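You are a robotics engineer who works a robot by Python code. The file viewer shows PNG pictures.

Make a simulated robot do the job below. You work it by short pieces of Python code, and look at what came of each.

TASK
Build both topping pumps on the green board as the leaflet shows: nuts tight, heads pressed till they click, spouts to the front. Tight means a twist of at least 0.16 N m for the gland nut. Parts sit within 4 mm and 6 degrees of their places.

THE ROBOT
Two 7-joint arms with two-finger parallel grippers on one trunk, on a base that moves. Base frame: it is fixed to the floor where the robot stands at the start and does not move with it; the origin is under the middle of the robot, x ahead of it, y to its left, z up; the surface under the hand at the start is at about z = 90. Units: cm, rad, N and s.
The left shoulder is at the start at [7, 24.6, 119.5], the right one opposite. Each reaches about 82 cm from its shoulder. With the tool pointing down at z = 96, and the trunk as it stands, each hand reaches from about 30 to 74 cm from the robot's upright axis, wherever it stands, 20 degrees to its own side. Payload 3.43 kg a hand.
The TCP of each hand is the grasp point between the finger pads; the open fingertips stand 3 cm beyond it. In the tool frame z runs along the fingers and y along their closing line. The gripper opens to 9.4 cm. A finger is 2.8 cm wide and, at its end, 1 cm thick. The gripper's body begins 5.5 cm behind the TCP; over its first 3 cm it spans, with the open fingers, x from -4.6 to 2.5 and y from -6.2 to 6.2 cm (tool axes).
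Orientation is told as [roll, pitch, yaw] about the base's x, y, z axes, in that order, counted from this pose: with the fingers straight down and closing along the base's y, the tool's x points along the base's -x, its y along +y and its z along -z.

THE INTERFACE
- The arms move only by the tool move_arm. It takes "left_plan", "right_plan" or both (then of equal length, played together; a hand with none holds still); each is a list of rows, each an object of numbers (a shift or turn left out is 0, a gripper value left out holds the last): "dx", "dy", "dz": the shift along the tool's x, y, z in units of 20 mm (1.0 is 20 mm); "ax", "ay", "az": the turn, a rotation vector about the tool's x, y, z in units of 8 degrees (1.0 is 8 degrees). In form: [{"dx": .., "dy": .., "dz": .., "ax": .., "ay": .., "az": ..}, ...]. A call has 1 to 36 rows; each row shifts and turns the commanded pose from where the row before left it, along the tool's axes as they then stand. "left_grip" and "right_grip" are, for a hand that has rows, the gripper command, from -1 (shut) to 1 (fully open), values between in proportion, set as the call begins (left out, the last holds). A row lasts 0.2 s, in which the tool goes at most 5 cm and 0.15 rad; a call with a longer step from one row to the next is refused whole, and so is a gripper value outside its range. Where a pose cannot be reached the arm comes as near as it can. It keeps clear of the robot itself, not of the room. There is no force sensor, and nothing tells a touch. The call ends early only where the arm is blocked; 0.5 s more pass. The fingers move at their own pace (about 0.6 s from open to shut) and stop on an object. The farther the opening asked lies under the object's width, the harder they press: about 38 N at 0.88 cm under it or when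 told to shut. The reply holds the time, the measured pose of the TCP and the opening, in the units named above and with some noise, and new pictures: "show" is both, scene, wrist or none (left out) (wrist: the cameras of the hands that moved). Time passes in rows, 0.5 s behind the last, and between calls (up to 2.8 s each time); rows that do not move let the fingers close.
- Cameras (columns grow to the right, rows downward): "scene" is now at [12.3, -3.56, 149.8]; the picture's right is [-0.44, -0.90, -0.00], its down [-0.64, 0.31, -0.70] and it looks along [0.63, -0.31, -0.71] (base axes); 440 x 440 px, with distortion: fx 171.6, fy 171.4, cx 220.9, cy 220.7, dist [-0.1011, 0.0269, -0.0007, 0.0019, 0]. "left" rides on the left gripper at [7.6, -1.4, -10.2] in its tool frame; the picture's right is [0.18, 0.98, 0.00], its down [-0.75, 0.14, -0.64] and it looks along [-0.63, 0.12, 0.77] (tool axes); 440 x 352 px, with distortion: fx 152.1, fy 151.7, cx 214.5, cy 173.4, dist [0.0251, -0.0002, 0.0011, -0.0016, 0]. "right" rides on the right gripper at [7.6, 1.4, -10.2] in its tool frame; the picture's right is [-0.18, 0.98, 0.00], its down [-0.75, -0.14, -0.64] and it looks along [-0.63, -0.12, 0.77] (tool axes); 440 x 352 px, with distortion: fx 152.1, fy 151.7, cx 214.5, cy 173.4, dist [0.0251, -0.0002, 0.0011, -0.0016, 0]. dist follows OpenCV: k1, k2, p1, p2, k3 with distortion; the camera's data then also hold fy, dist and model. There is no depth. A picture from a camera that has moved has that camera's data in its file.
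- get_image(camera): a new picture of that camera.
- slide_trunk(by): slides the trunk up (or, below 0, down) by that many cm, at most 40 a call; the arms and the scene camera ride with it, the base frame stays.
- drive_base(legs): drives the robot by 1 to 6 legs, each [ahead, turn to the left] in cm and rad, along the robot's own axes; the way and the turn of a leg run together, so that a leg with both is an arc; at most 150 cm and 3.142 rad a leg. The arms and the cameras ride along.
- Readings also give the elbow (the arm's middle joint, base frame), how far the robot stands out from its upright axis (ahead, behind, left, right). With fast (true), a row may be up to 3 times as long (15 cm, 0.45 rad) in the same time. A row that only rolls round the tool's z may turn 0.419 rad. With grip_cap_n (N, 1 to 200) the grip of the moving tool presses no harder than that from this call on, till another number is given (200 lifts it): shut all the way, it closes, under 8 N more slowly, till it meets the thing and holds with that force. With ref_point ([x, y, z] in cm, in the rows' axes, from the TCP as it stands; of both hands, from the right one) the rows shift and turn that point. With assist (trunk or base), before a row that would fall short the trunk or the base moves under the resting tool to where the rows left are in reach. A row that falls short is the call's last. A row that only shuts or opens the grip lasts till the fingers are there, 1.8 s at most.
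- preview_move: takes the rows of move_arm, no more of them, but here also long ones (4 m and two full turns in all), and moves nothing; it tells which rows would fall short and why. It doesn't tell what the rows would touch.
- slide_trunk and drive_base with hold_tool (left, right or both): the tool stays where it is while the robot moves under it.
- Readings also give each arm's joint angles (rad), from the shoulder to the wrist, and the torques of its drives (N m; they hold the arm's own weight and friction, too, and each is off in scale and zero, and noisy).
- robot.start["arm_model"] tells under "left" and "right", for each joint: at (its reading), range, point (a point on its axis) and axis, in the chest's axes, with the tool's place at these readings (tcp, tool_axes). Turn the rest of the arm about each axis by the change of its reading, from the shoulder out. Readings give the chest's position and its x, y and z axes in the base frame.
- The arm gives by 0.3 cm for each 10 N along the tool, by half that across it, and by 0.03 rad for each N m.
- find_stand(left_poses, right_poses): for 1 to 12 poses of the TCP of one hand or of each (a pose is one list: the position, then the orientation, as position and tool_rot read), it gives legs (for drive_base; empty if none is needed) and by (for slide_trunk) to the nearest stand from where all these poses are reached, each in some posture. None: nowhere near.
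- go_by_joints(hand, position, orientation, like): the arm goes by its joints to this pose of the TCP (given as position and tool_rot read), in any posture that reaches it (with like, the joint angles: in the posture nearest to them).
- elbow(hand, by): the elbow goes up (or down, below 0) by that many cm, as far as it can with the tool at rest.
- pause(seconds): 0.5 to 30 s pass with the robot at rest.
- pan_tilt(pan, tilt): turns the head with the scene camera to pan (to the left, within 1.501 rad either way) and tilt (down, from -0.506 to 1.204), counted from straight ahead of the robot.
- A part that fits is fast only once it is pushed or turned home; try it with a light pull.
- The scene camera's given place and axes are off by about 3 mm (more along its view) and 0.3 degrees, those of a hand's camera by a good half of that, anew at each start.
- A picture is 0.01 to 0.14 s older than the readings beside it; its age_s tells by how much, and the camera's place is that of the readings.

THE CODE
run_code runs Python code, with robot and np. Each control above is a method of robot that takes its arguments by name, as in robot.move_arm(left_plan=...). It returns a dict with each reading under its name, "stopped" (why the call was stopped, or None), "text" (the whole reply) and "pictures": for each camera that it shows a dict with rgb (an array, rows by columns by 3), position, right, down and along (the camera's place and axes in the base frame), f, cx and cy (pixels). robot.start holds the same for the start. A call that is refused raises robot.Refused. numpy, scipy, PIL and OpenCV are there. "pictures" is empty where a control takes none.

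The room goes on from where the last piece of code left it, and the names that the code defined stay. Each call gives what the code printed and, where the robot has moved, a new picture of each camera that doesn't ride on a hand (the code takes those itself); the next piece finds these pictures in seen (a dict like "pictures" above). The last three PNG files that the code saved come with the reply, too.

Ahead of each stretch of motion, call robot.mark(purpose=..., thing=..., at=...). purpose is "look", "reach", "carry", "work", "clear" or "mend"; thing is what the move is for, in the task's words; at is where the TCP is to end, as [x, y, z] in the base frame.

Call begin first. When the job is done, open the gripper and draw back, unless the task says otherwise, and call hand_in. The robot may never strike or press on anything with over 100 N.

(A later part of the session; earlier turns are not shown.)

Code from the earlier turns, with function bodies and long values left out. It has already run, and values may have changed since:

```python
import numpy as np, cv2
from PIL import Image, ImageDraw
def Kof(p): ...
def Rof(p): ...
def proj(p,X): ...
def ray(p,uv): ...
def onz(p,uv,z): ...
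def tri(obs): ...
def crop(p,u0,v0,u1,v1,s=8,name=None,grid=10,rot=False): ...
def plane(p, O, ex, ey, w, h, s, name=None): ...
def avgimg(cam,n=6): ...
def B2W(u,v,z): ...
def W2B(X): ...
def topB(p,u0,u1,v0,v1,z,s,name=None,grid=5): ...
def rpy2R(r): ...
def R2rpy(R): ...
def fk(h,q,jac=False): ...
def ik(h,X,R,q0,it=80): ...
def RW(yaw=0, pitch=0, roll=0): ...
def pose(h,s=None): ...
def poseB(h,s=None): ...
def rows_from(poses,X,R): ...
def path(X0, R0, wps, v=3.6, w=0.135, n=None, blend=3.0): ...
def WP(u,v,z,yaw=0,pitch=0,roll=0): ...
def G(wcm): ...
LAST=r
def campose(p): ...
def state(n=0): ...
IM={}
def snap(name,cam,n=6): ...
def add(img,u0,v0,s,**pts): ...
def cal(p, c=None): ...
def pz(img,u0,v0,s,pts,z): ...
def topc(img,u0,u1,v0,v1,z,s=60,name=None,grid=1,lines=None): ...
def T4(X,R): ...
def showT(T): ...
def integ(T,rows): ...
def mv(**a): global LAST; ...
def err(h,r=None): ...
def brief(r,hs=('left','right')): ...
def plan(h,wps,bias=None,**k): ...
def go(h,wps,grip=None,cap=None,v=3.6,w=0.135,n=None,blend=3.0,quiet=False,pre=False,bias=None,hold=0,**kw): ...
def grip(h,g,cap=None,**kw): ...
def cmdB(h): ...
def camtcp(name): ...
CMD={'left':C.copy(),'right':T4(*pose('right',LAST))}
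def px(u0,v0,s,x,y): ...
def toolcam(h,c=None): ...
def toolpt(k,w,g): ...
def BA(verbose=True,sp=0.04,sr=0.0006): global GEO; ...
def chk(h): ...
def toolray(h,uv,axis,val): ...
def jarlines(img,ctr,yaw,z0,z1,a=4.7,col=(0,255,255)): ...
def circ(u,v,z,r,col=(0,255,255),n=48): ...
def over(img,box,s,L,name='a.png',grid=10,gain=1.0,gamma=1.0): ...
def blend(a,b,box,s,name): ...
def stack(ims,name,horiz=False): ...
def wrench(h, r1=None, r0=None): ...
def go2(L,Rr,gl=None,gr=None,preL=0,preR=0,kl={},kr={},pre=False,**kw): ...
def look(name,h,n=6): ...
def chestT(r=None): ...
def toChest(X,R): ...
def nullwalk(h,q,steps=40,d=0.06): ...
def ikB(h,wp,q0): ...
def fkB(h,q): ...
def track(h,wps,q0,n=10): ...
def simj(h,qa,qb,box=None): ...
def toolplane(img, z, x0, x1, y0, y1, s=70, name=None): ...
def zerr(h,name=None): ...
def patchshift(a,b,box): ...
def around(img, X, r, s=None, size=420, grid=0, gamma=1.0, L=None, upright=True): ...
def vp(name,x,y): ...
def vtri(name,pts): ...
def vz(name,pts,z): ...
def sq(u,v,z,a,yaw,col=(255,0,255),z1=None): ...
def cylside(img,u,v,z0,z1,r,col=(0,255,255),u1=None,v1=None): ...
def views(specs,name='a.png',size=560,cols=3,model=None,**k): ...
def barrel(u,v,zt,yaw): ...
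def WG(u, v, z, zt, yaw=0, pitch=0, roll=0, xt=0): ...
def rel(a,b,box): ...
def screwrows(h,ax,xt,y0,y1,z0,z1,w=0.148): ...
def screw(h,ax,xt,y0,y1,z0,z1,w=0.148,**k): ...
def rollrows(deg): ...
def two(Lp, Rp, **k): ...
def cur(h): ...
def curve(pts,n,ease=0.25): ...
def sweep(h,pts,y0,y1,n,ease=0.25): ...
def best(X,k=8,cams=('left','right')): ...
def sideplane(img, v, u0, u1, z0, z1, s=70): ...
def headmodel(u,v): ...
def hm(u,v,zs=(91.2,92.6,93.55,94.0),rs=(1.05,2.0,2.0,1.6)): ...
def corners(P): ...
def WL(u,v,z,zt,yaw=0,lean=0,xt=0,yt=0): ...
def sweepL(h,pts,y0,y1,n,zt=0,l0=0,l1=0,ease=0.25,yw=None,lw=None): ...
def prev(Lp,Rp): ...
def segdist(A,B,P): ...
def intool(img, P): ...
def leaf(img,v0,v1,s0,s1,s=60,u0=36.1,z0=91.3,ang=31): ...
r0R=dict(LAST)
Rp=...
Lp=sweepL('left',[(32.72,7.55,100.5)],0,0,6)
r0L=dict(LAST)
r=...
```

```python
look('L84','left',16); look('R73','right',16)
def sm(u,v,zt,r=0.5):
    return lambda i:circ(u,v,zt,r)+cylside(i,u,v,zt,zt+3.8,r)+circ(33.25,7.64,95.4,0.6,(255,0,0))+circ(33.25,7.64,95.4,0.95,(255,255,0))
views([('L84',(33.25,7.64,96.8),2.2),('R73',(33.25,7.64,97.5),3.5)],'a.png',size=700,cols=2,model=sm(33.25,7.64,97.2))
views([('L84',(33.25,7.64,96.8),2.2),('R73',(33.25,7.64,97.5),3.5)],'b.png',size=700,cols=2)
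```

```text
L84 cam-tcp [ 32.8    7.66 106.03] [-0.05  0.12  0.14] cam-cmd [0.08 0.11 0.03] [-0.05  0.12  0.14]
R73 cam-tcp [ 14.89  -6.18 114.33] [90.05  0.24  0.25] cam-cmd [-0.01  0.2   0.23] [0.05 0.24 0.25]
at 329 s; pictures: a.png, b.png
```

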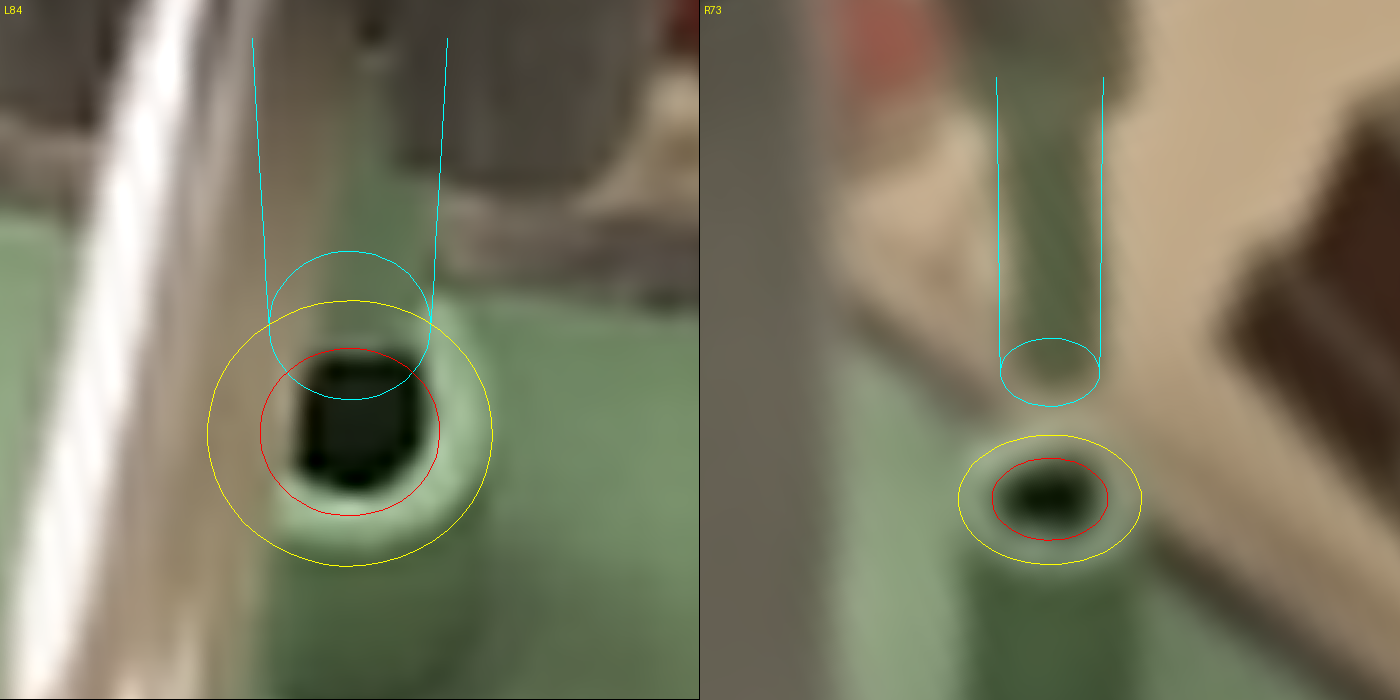

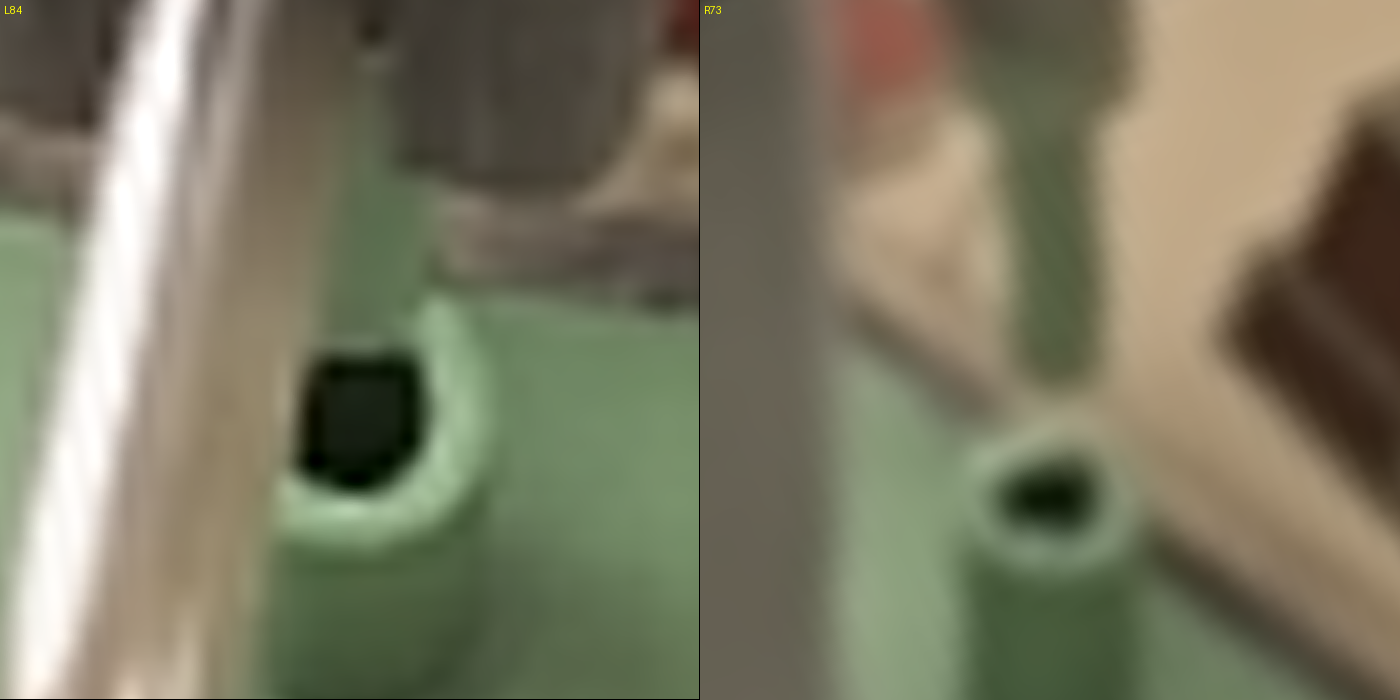

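```python
def sweepP(h,pts,y0,y1,n,pt,l0=0,l1=0,ease=0.25):
    T=CMD[h]; p0=W2B(T[:3,3]+T[:3,:3]@np.array(pt))
    C=curve([p0]+list(pts),n,ease); t=np.arange(1,n+1)/n
    return [WL(*c,pt[2],y0+(y1-y0)*a,l0+(l1-l0)*a,xt=pt[0],yt=pt[1]) for c,a in zip(C,t)]
tipL=(-0.58,0,8.7)
Lp=sweepP('left',[(31.5,8.8,102.5),(24,12,107),(15,12.5,107.8),(11,9.6,107.2),(10.5,6.53,105.2)],0,-0.6,18,tipL,0,-2.1)
Rp=[cur('right')]*3+sweepL('right',[(14.9,-6.38,116),(17,-6.8,117.5),(25,-7.8,114.5),(31.6,-7.55,108),(32.6,-7.5,104.3)],90,0,15,yw=(0.15,0.95))
for P,Q in zip(Rp,Lp): c=corners(P); print(np.round(W2B(P[0]),1),c['b1'],c['b3'],np.round(W2B(Q[0]),1))
prev(Lp,Rp)
```

```text
[ 14.9  -6.4 114.1] [8.7, -1.8, 119.6] [8.7, -8.9, 119.6] [ 32.5   7.8 107.5]
[ 14.9  -6.4 114.1] [8.7, -1.8, 119.6] [8.7, -8.9, 119.6] [ 32.1   8.1 108.9]
[ 14.9  -6.4 114.1] [8.7, -1.8, 119.6] [8.7, -8.9, 119.6] [ 31.5   8.5 110.2]
[ 14.9  -6.4 115.5] [8.7, -1.8, 121.0] [8.7, -8.9, 121.0] [ 30.8   8.9 111.4]
[ 15.2  -6.5 116.6] [9.0, -1.9, 122.1] [9.0, -9.0, 122.1] [ 29.8   9.5 112.6]
[ 16.8  -6.8 117.5] [11.0, -1.6, 123.0] [10.3, -8.6, 123.0] [ 28.3  10.4 113.8]
[ 18.3  -7.  117.4] [13.3, -1.1, 122.9] [11.7, -8.0, 122.9] [ 26.4  11.2 114.8]
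[ 20.1  -7.3 116.9] [15.9, -0.8, 122.4] [13.4, -7.5, 122.4] [ 24.4  11.9 115.5]
[ 22.1  -7.6 116. ] [18.8, -0.6, 121.5] [15.4, -6.9, 121.5] [ 22.3  12.1 115.9]
[ 24.1  -7.8 115. ] [21.7, -0.4, 120.5] [17.6, -6.2, 120.5] [ 20.   12.3 116.2]
[ 25.9  -7.8 114. ] [24.5, -0.2, 119.5] [19.7, -5.4, 119.5] [ 17.7  12.4 116.4]
[ 27.7  -7.7 112.7] [27.3, -0.0, 118.2] [21.8, -4.5, 118.2] [ 15.6  12.5 116.5]
[ 29.3  -7.7 111.2] [29.9, 0.0, 116.7] [23.9, -3.7, 116.7] [ 13.8  12.4 116.5]
[ 30.6  -7.6 109.7] [32.2, -0.1, 115.2] [25.7, -3.0, 115.2] [ 12.1  11.3 116.3]
[ 31.4  -7.6 108.3] [34.0, -0.3, 113.8] [27.2, -2.4, 113.8] [ 10.9  10.1 116. ]
[ 32.   -7.5 107. ] [35.5, -0.7, 112.5] [28.5, -1.8, 112.5] [ 10.5   8.9 115.6]
[ 32.4  -7.5 105.7] [36.8, -1.2, 111.2] [29.7, -1.4, 111.2] [ 10.3   7.8 114.9]
[ 32.6  -7.5 104.3] [37.2, -1.3, 109.8] [30.1, -1.3, 109.8] [ 10.2   6.5 113.9]
left 18 max step 2.30 cm 0.002 rad
right 18 max step 2.25 cm 0.131 rad
every row is in reach
at 329 s; pictures: scene
```

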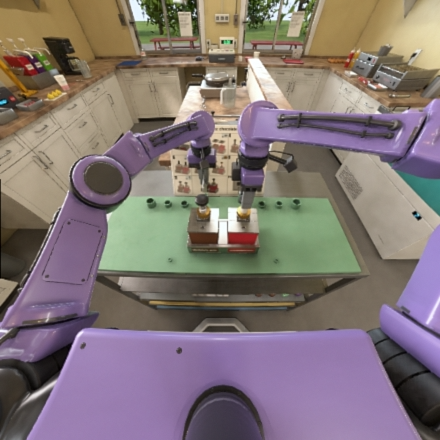

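```python
r=two(Lp,Rp,right_grip=G(5.2)); brief(r)
look('L85','left',16); look('R74','right')
def tipmodel(img,pt,r=0.45):
    c=cal(img); tc=toolcam(IM[img]['cam'])
    A=np.array([c['right'],c['down'],c['along']]); B=np.array([tc['right'],tc['down'],tc['along']])
    return W2B(c['position']+A.T@(B@(np.array(pt)-np.array(tc['position']))))
tp=tipmodel('L85',tipL); print('tip',tp)
views([('L85',(10.5,6.55,104.5),2.2)],'a.png',size=700,cols=1,model=lambda i:circ(tp[0],tp[1],tp[2],0.4)+circ(tp[0],tp[1],103.83,0.55,(255,0,0)))
topc('L85',8,13,4,9,103.83,140,'b.png')
stack([topc('R74',26,36,-12,-3,99.45,70),topc('R74',26,36,-12,-3,97.1,70)],'c.png',True)
```

```text
left [ 10.19   6.68 113.76] [-0.33 -1.95  0.01] w 0.82 | meas-cmd [-0.05  0.14 -0.16] [-0.   -0.15  0.27] | q [ 2.55  0.36  0.91  1.86 -0.25 -1.49  1.44]
right [ 32.73  -7.34 104.06] [-0.04 -0.23  0.17] w 5.23 | meas-cmd [ 0.13  0.16 -0.24] [ 0.17  0.23 -0.04] | q [ 2.01 -0.03  0.62  0.83 -0.11 -1.56  0.95]
L85 cam-tcp [ 10.28   6.62 113.85] [-0.4  -1.94  0.12] cam-cmd [ 0.04  0.09 -0.07] [0.2  0.16 0.1 ]
R74 cam-tcp [ 32.55  -7.26 104.12] [-0.04 -0.17  0.07] cam-cmd [-0.05  0.24 -0.18] [-0.04 -0.17  0.07]
tip [ 10.56808046   6.63899599 105.13652265]
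at 333 s; pictures: scene, a.png, b.png, c.png
```

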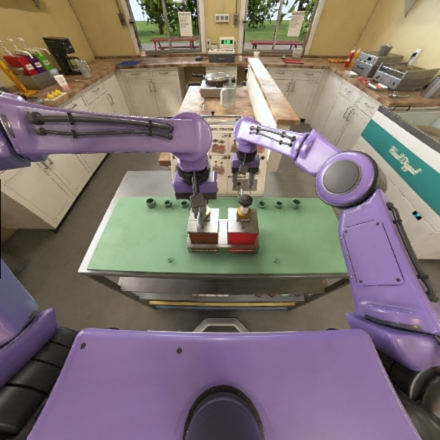

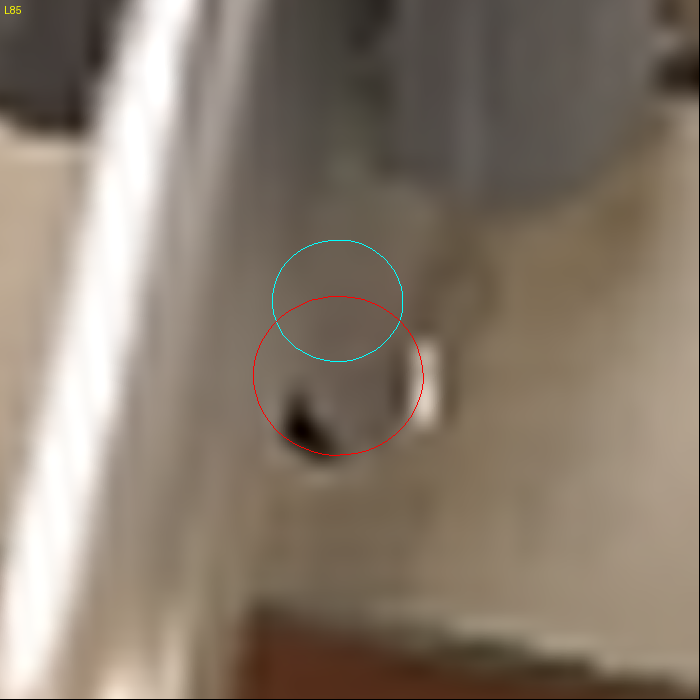

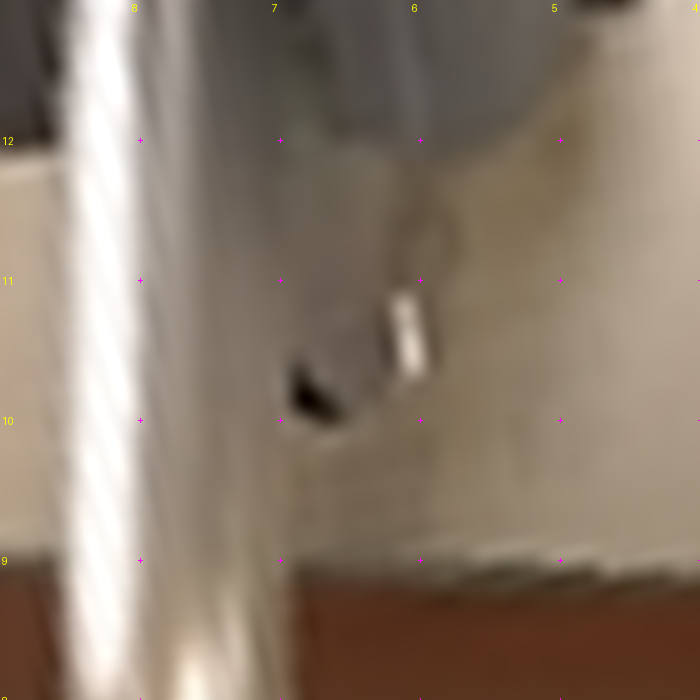

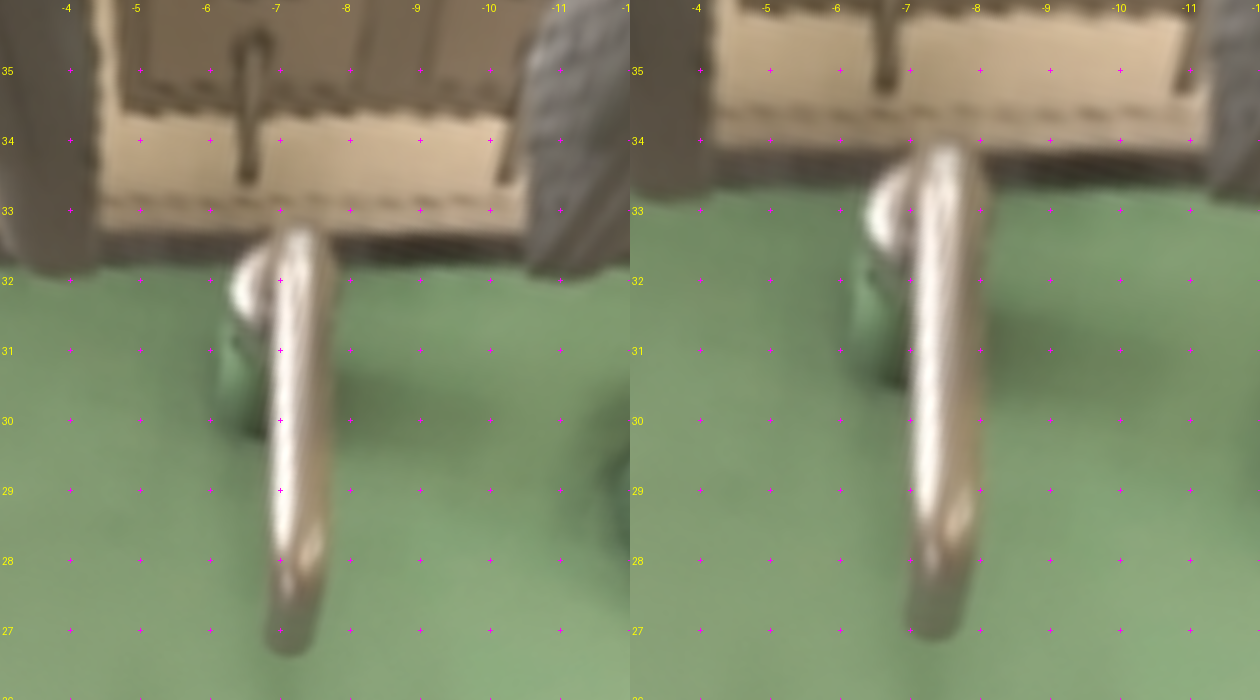

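```python
def gcrop(n,box,s,g=1.0,gain=1.0):
    p=dict(IM[n]); p['rgb']=np.clip(255*(gain*p['rgb']/255.)**g,0,255); return crop(p,*box,s)
stack([gcrop(n,(195,105,235,150),14,1.0,1.5) for n in ['L83','L84','L85']],'a.png',True)
snap('S26','scene',24)
views([('S26',(10.5,6.5,106),5),('L61',(10.5,6.55,103.83),1.5),('L52',(10.5,6.55,103.83),1.5),('L58',(10.5,6.55,103.83),1.5),('L68',(10.5,6.55,103.83),1.5),('L53',(10.5,6.55,103.83),1.5)],'b.png',size=480,cols=3,gamma=0.7)
```

```text
at 333 s; pictures: a.png, b.png
```

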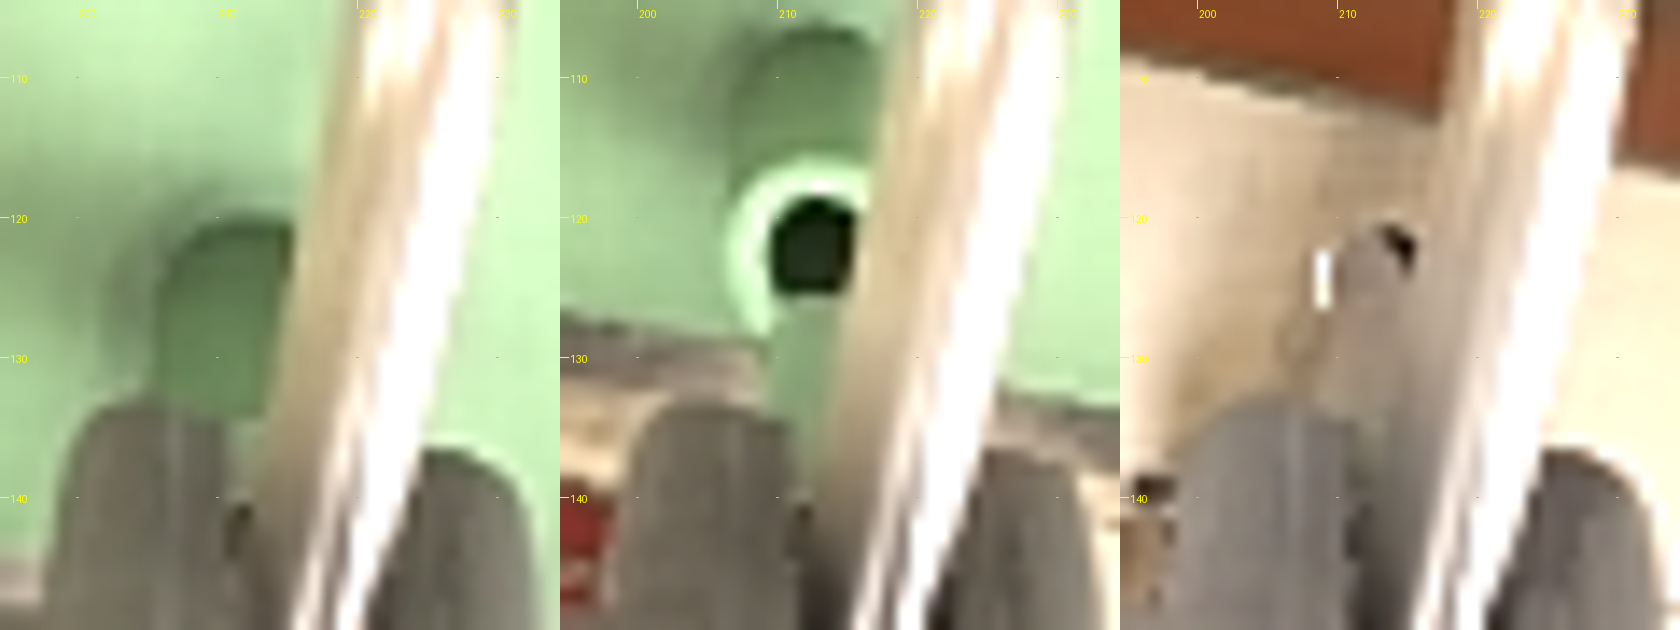

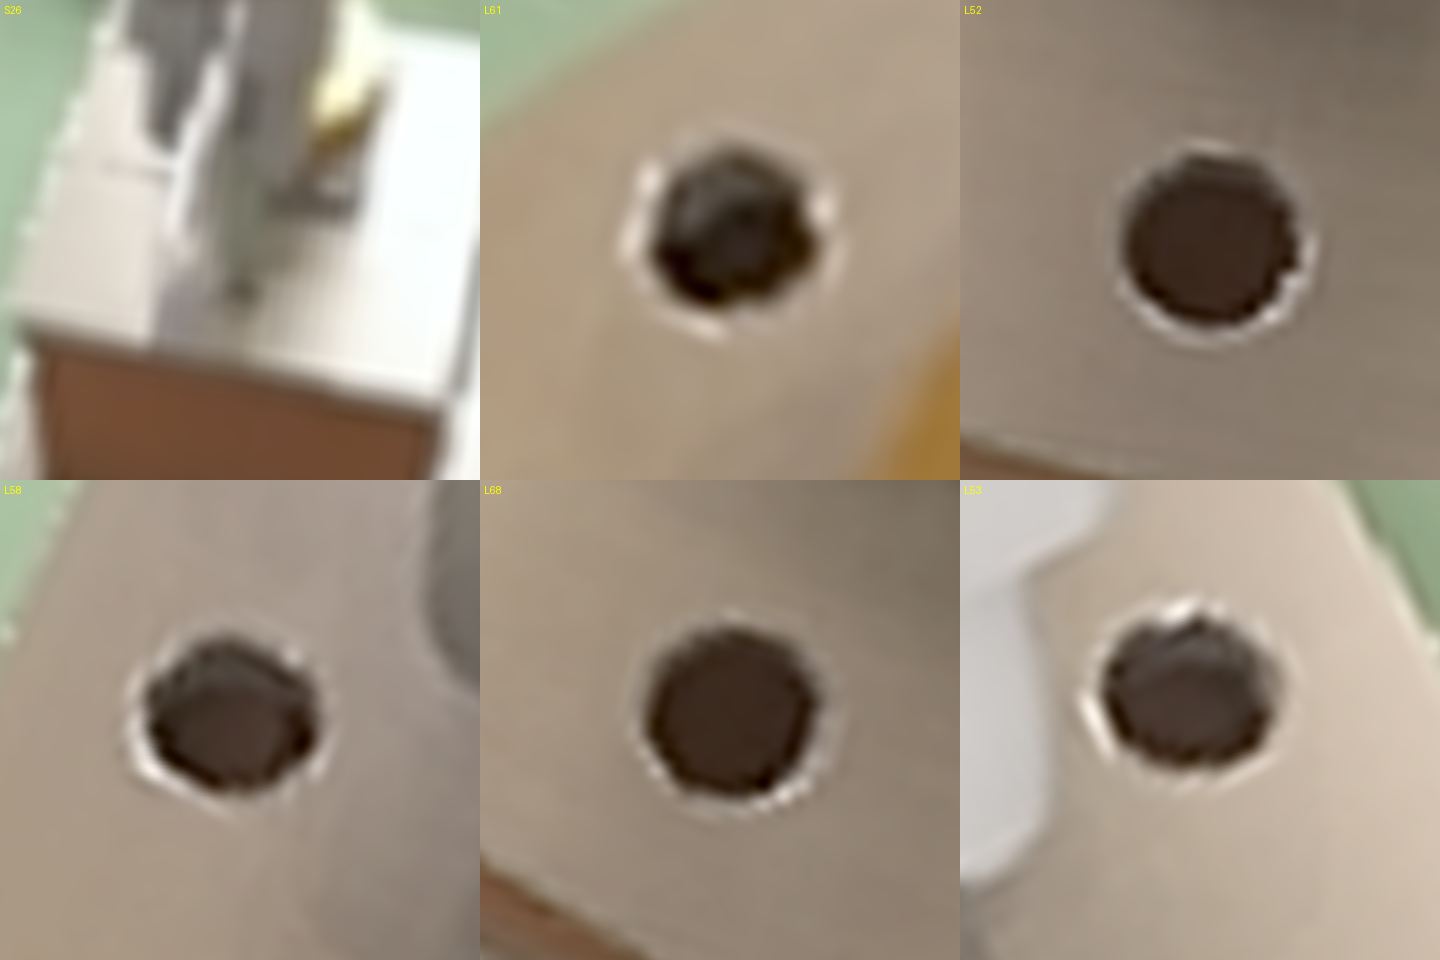

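```python
r0L=dict(LAST)
r=two(sweepP('left',[(10.48,6.53,103.2)],-0.6,-0.6,5,tipL,-2.1,-2.1,ease=0),None); brief(r,('left',)); print(wrench('left',LAST,r0L))
look('L86','left',16); snap('S27','scene',24)
print(tipmodel('L86',tipL))
stack([gcrop(n,(185,70,245,160),8,1.0,1.3) for n in ['L85','L86']],'a.png',True)
views([(n,(10.5,6.5,106),5) for n in ['S26','S27']],'b.png',size=480,cols=2)
```

```text
left [ 10.12   6.6  111.83] [-0.38 -2.06 -0.04] w 0.82 | meas-cmd [-0.1   0.07 -0.09] [-0.06 -0.04  0.22] | q [ 2.53  0.35  0.89  1.88 -0.3  -1.43  1.42]
(array([-1.2,  1.8,  0.8]), array([-0.32, -0.17, -0.02]))
L86 cam-tcp [ 10.27   6.59 111.89] [-0.41 -2.01 -0.07] cam-cmd [ 0.05  0.06 -0.03] [ 0.19  0.09 -0.09]
[ 10.54447987   6.57525397 103.17268877]
at 334 s; pictures: scene, a.png, b.png
```

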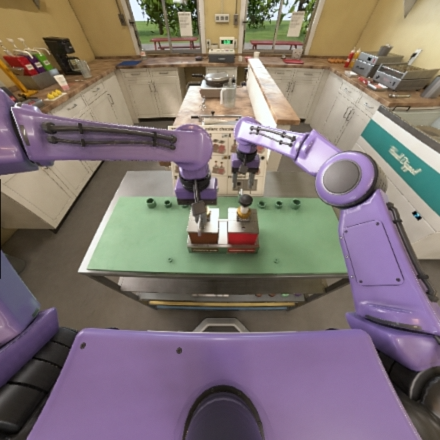

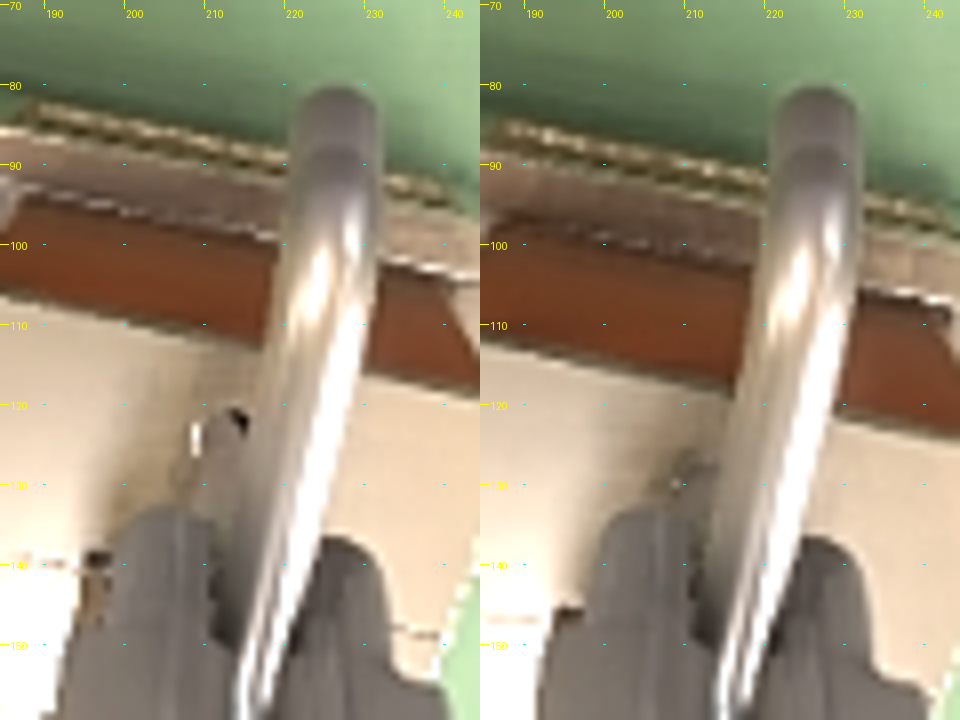

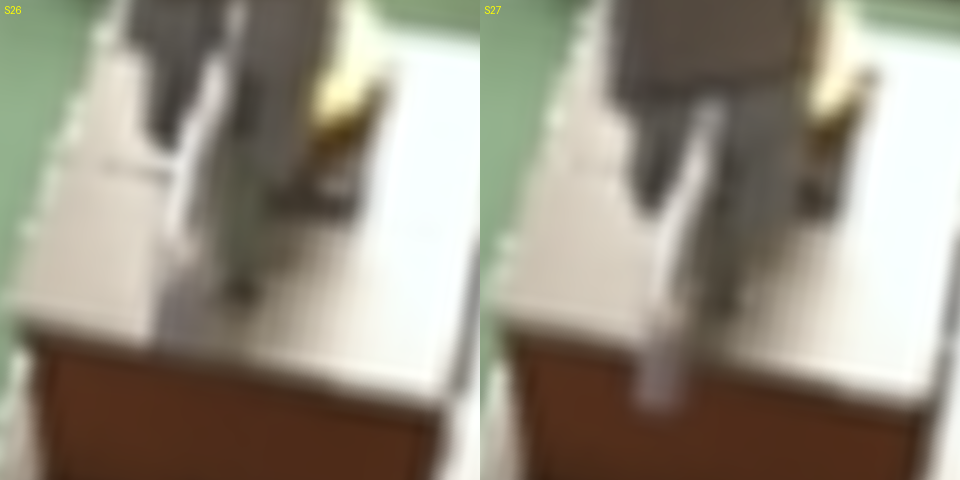

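```python
r0L=dict(LAST)
r=two(sweepP('left',[(10.48,6.53,100.45)],-0.6,-0.6,5,tipL,-2.1,-2.1,ease=0.1),None); brief(r,('left',)); f=wrench('left',LAST,r0L)[0]; print(f)
look('L87','left')
if f[2]<8:
    robot.mark(purpose='work',thing='spout for the chocolate pump',at=list(map(float,WP(10.2,6.53,108.7)[0])))
    r=two(sweepP('left',[(10.48,6.53,99.7)],-0.6,-0.6,3,tipL,-2.1,-2.1,ease=0),None); brief(r,('left',)); f=wrench('left',LAST,r0L)[0]; print(f)
look('L88','left'); snap('S28','scene',24)
stack([gcrop(n,(175,70,255,170),7,1.0,1.2) for n in ['L86','L87','L88']],'a.png',True)
```

```text
left [ 10.28   6.61 109.12] [-0.38 -2.06 -0.04] w 0.82 | meas-cmd [ 0.06  0.07 -0.05] [-0.06 -0.04  0.22] | q [ 2.48  0.35  0.88  1.91 -0.38 -1.36  1.43]
[ 2.  -1.4 -0. ]
L87 cam-tcp [ 10.28   6.55 109.03] [-0.41 -1.96  0.04] cam-cmd [ 0.06  0.02 -0.14] [0.19 0.14 0.02]
left [ 10.19   6.63 108.81] [-0.44 -1.78 -0.04] w 0.82 | meas-cmd [-0.03  0.1   0.39] [-0.06 -0.32  0.16] | q [ 2.47  0.34  0.88  1.92 -0.39 -1.34  1.43]
[ 3.3 -0.2  7.8]
L88 cam-tcp [ 10.32   6.56 108.8 ] [-0.42 -1.94  0.  ] cam-cmd [0.1  0.03 0.38] [ 0.18  0.16 -0.02]
at 337 s; pictures: scene, a.png
```

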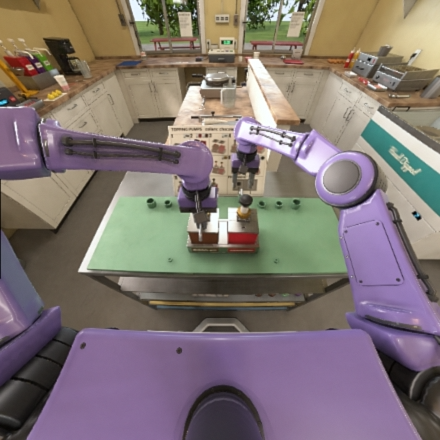

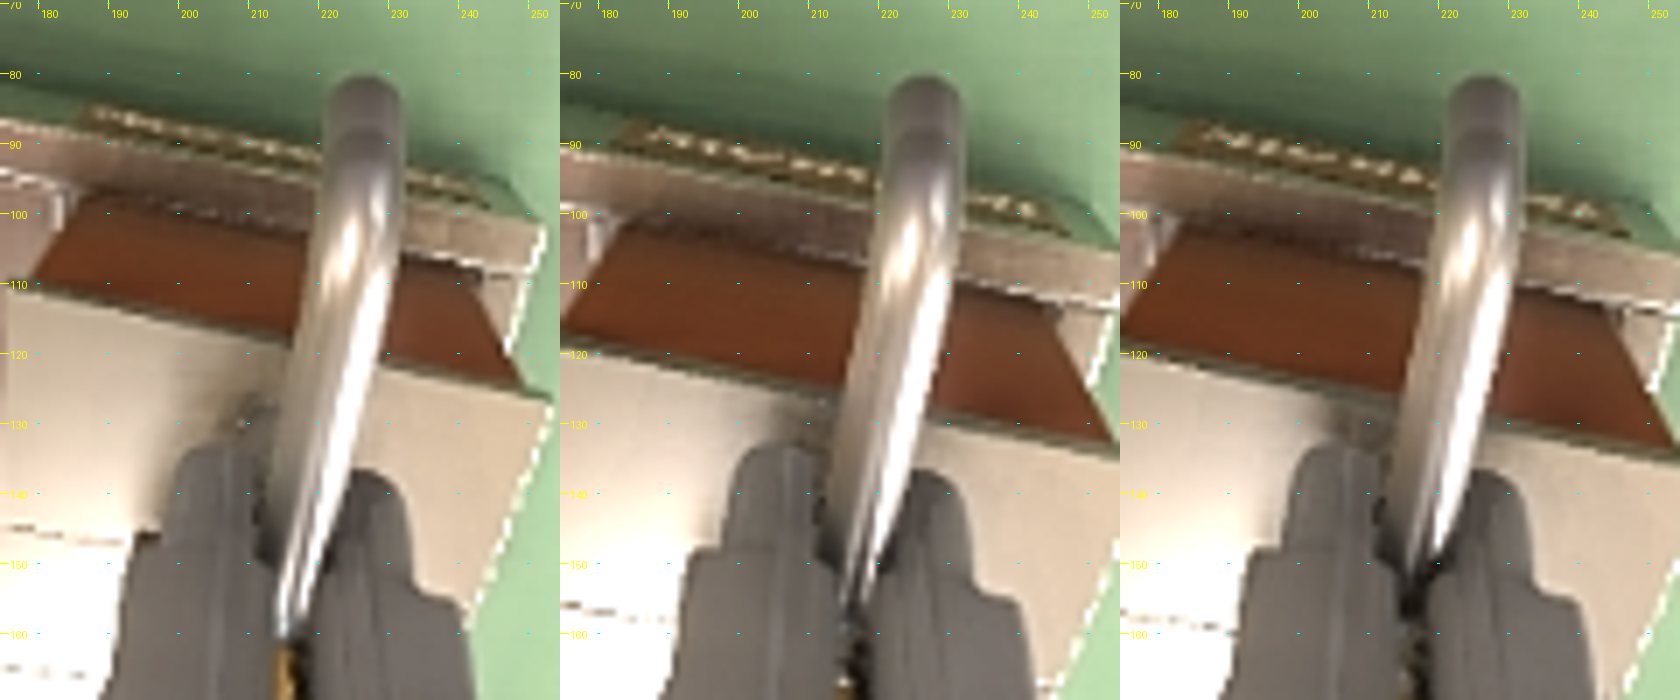

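```python
r=two(sweepP('left',[(10.48,6.53,99.2)],-0.6,-0.6,2,tipL,-2.1,-2.1,ease=0),None); brief(r,('left',)); f=wrench('left',LAST,r0L)[0]; print(f)
look('L89','left',12); snap('S29','scene',24)
B=dict(lid=(180,112,210,128),rail=(180,84,215,100),spout=(218,76,236,110))
def cmpB(a,b,B): print(a,b,{k:np.round(patchshift(a,b,v)[0],2).tolist() for k,v in B.items()})
cmpB('L88','L89',B)
r=two(sweepP('left',[(10.48,6.53,100.6)],-0.6,-0.6,4,tipL,-2.1,-2.1,ease=0),None); brief(r,('left',)); f=wrench('left',LAST,r0L)[0]; print(f)
look('L90','left',12); snap('S30','scene',24)
cmpB('L88','L90',B); cmpB('L87','L90',B)
stack([gcrop(n,(165,70,265,170),5,1.0,1.2) for n in ['L87','L89','L90']],'a.png',True)
views([(n,(9,6.5,103),7) for n in ['S29','S30']],'b.png',size=600,cols=2)
```

```text
left [ 10.17   6.62 108.8 ] [-0.38 -1.66 -0.1 ] w 0.82 | meas-cmd [-0.05  0.08  0.88] [-0.12 -0.44  0.22] | q [ 2.47  0.34  0.87  1.92 -0.39 -1.34  1.43]
[ 3.7  1.1 20.6]
L89 cam-tcp [ 10.2    6.5  108.74] [-0.41 -1.72 -0.02] cam-cmd [-0.02 -0.03  0.82] [ 0.19  0.38 -0.04]
L88 L89 {'lid': [-0.11999999731779099, 0.03999999910593033], 'rail': [0.4000000059604645, -0.05000000074505806], 'spout': [0.05999999865889549, 0.029999999329447746]}
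left [ 10.22   6.59 109.18] [-0.44 -2.06  0.07] w 0.82 | meas-cmd [-0.    0.06 -0.14] [ 0.06 -0.04  0.16] | q [ 2.48  0.34  0.87  1.91 -0.37 -1.35  1.42]
[ 2.  -2.7 -3.6]
L90 cam-tcp [ 10.22   6.58 109.2 ] [-0.44 -1.98  0.09] cam-cmd [ 0.    0.05 -0.12] [0.16 0.12 0.07]
L88 L90 {'lid': [3.240000009536743, -0.5199999809265137], 'rail': [0.8999999761581421, -0.15000000596046448], 'spout': [0.10999999940395355, -0.07000000029802322]}
L87 L90 {'lid': [0.4699999988079071, -0.20999999344348907], 'rail': [0.4000000059604645, -0.10000000149011612], 'spout': [0.15000000596046448, -0.05999999865889549]}
at 339 s; pictures: scene, a.png, b.png
```

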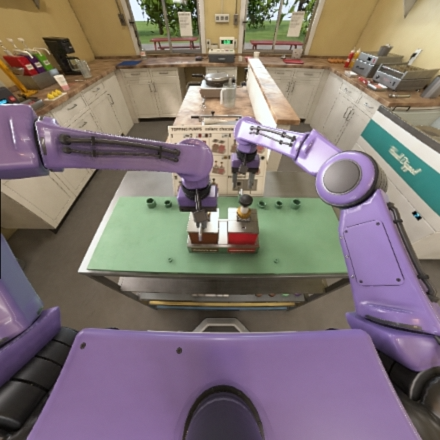

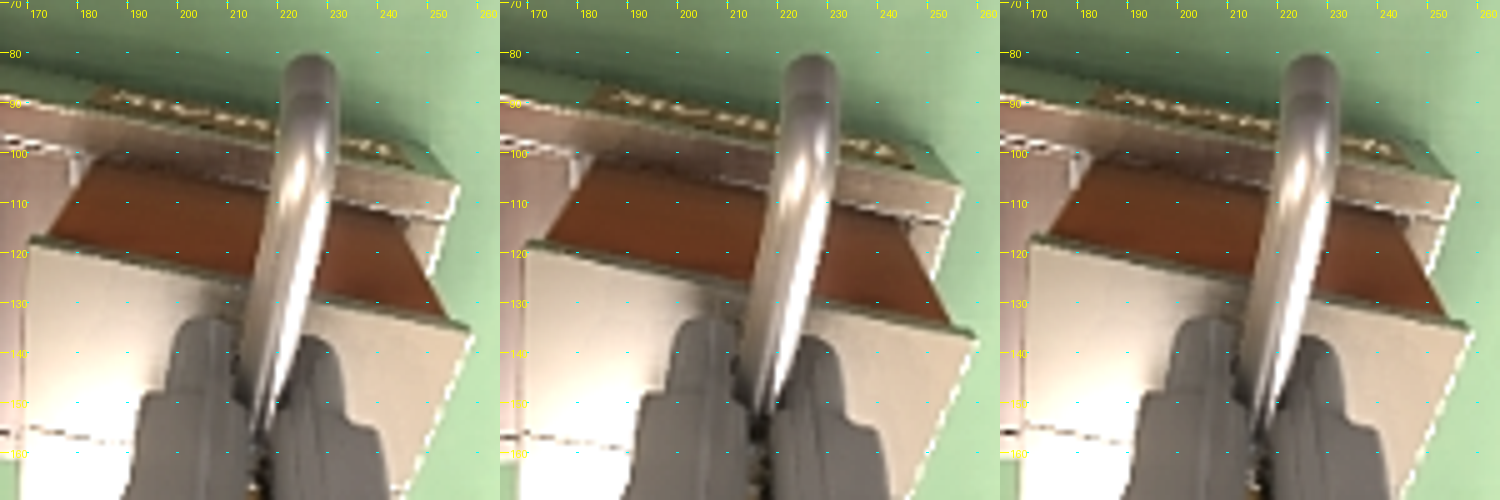

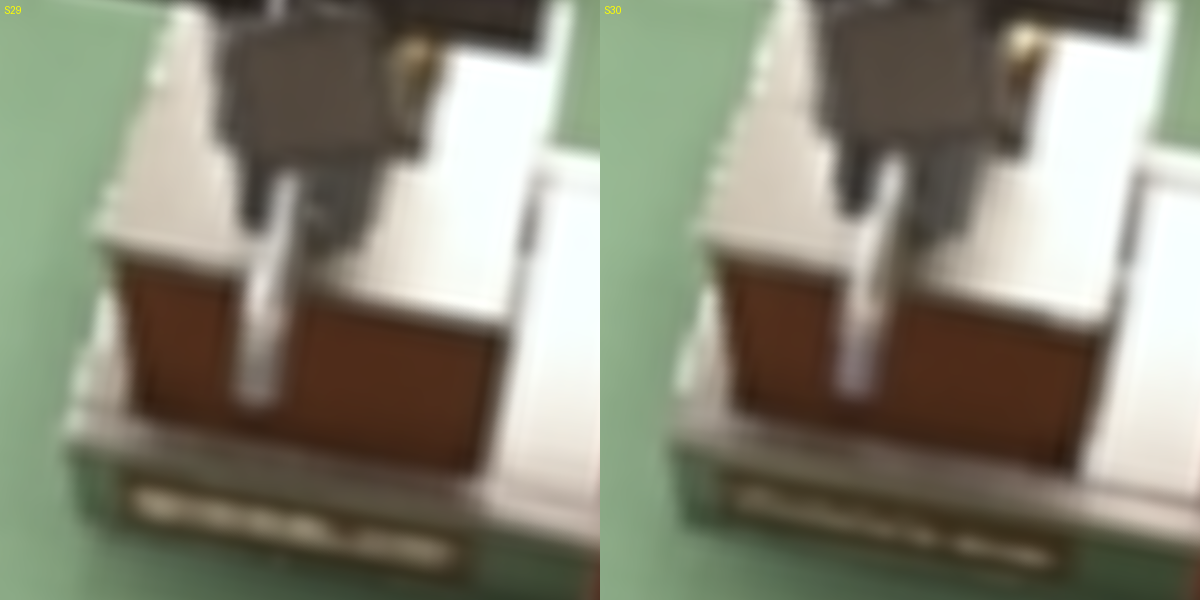

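```python
print(best((40,18,97.5),10)); print(best((44,-14,104),10))
ims=[leaf(n,11,23,1,10,60) for n in ['L3','L38','L32','L19','L54','L51']]
o=Image.new('RGB',(ims[0].width*3,ims[0].height*2))
for i,im in enumerate(ims): o.paste(im,((i%3)*im.width,(i//3)*im.height))
o.resize((o.width*3//4,o.height*3//4)).save('lf1.png')
leaf('L3',-20,24,0,29,38).save('lf2.png')
leaf('L62',-20,2,0,22,45).save('lf3.png')
```

```text
[(22.6, 'L32', 153, 193), (22.6, 'L33', 153, 193), (25.3, 'L81', 270, 183), (26.6, 'L64', 345, 259), (26.6, 'L65', 344, 259), (26.6, 'L84', 266, 176), (28.6, 'L20', 113, 163), (28.6, 'L21', 112, 163), (29.6, 'L3', 342, 94), (30.9, 'L19', 123, 151)]
[(26.3, 'L3', 100, 110), (29.0, 'R15', 360, 210), (29.3, 'R16', 359, 209), (29.4, 'L81', 8, 211), (30.2, 'L84', 24, 200), (30.9, 'R14', 342, 190), (35.8, 'R49', 426, 185), (36.2, 'R45', 10, 187), (36.6, 'R51', 397, 203), (37.7, 'R50', 354, 224)]
at 339 s; pictures: lf1.png, lf2.png, lf3.png
```

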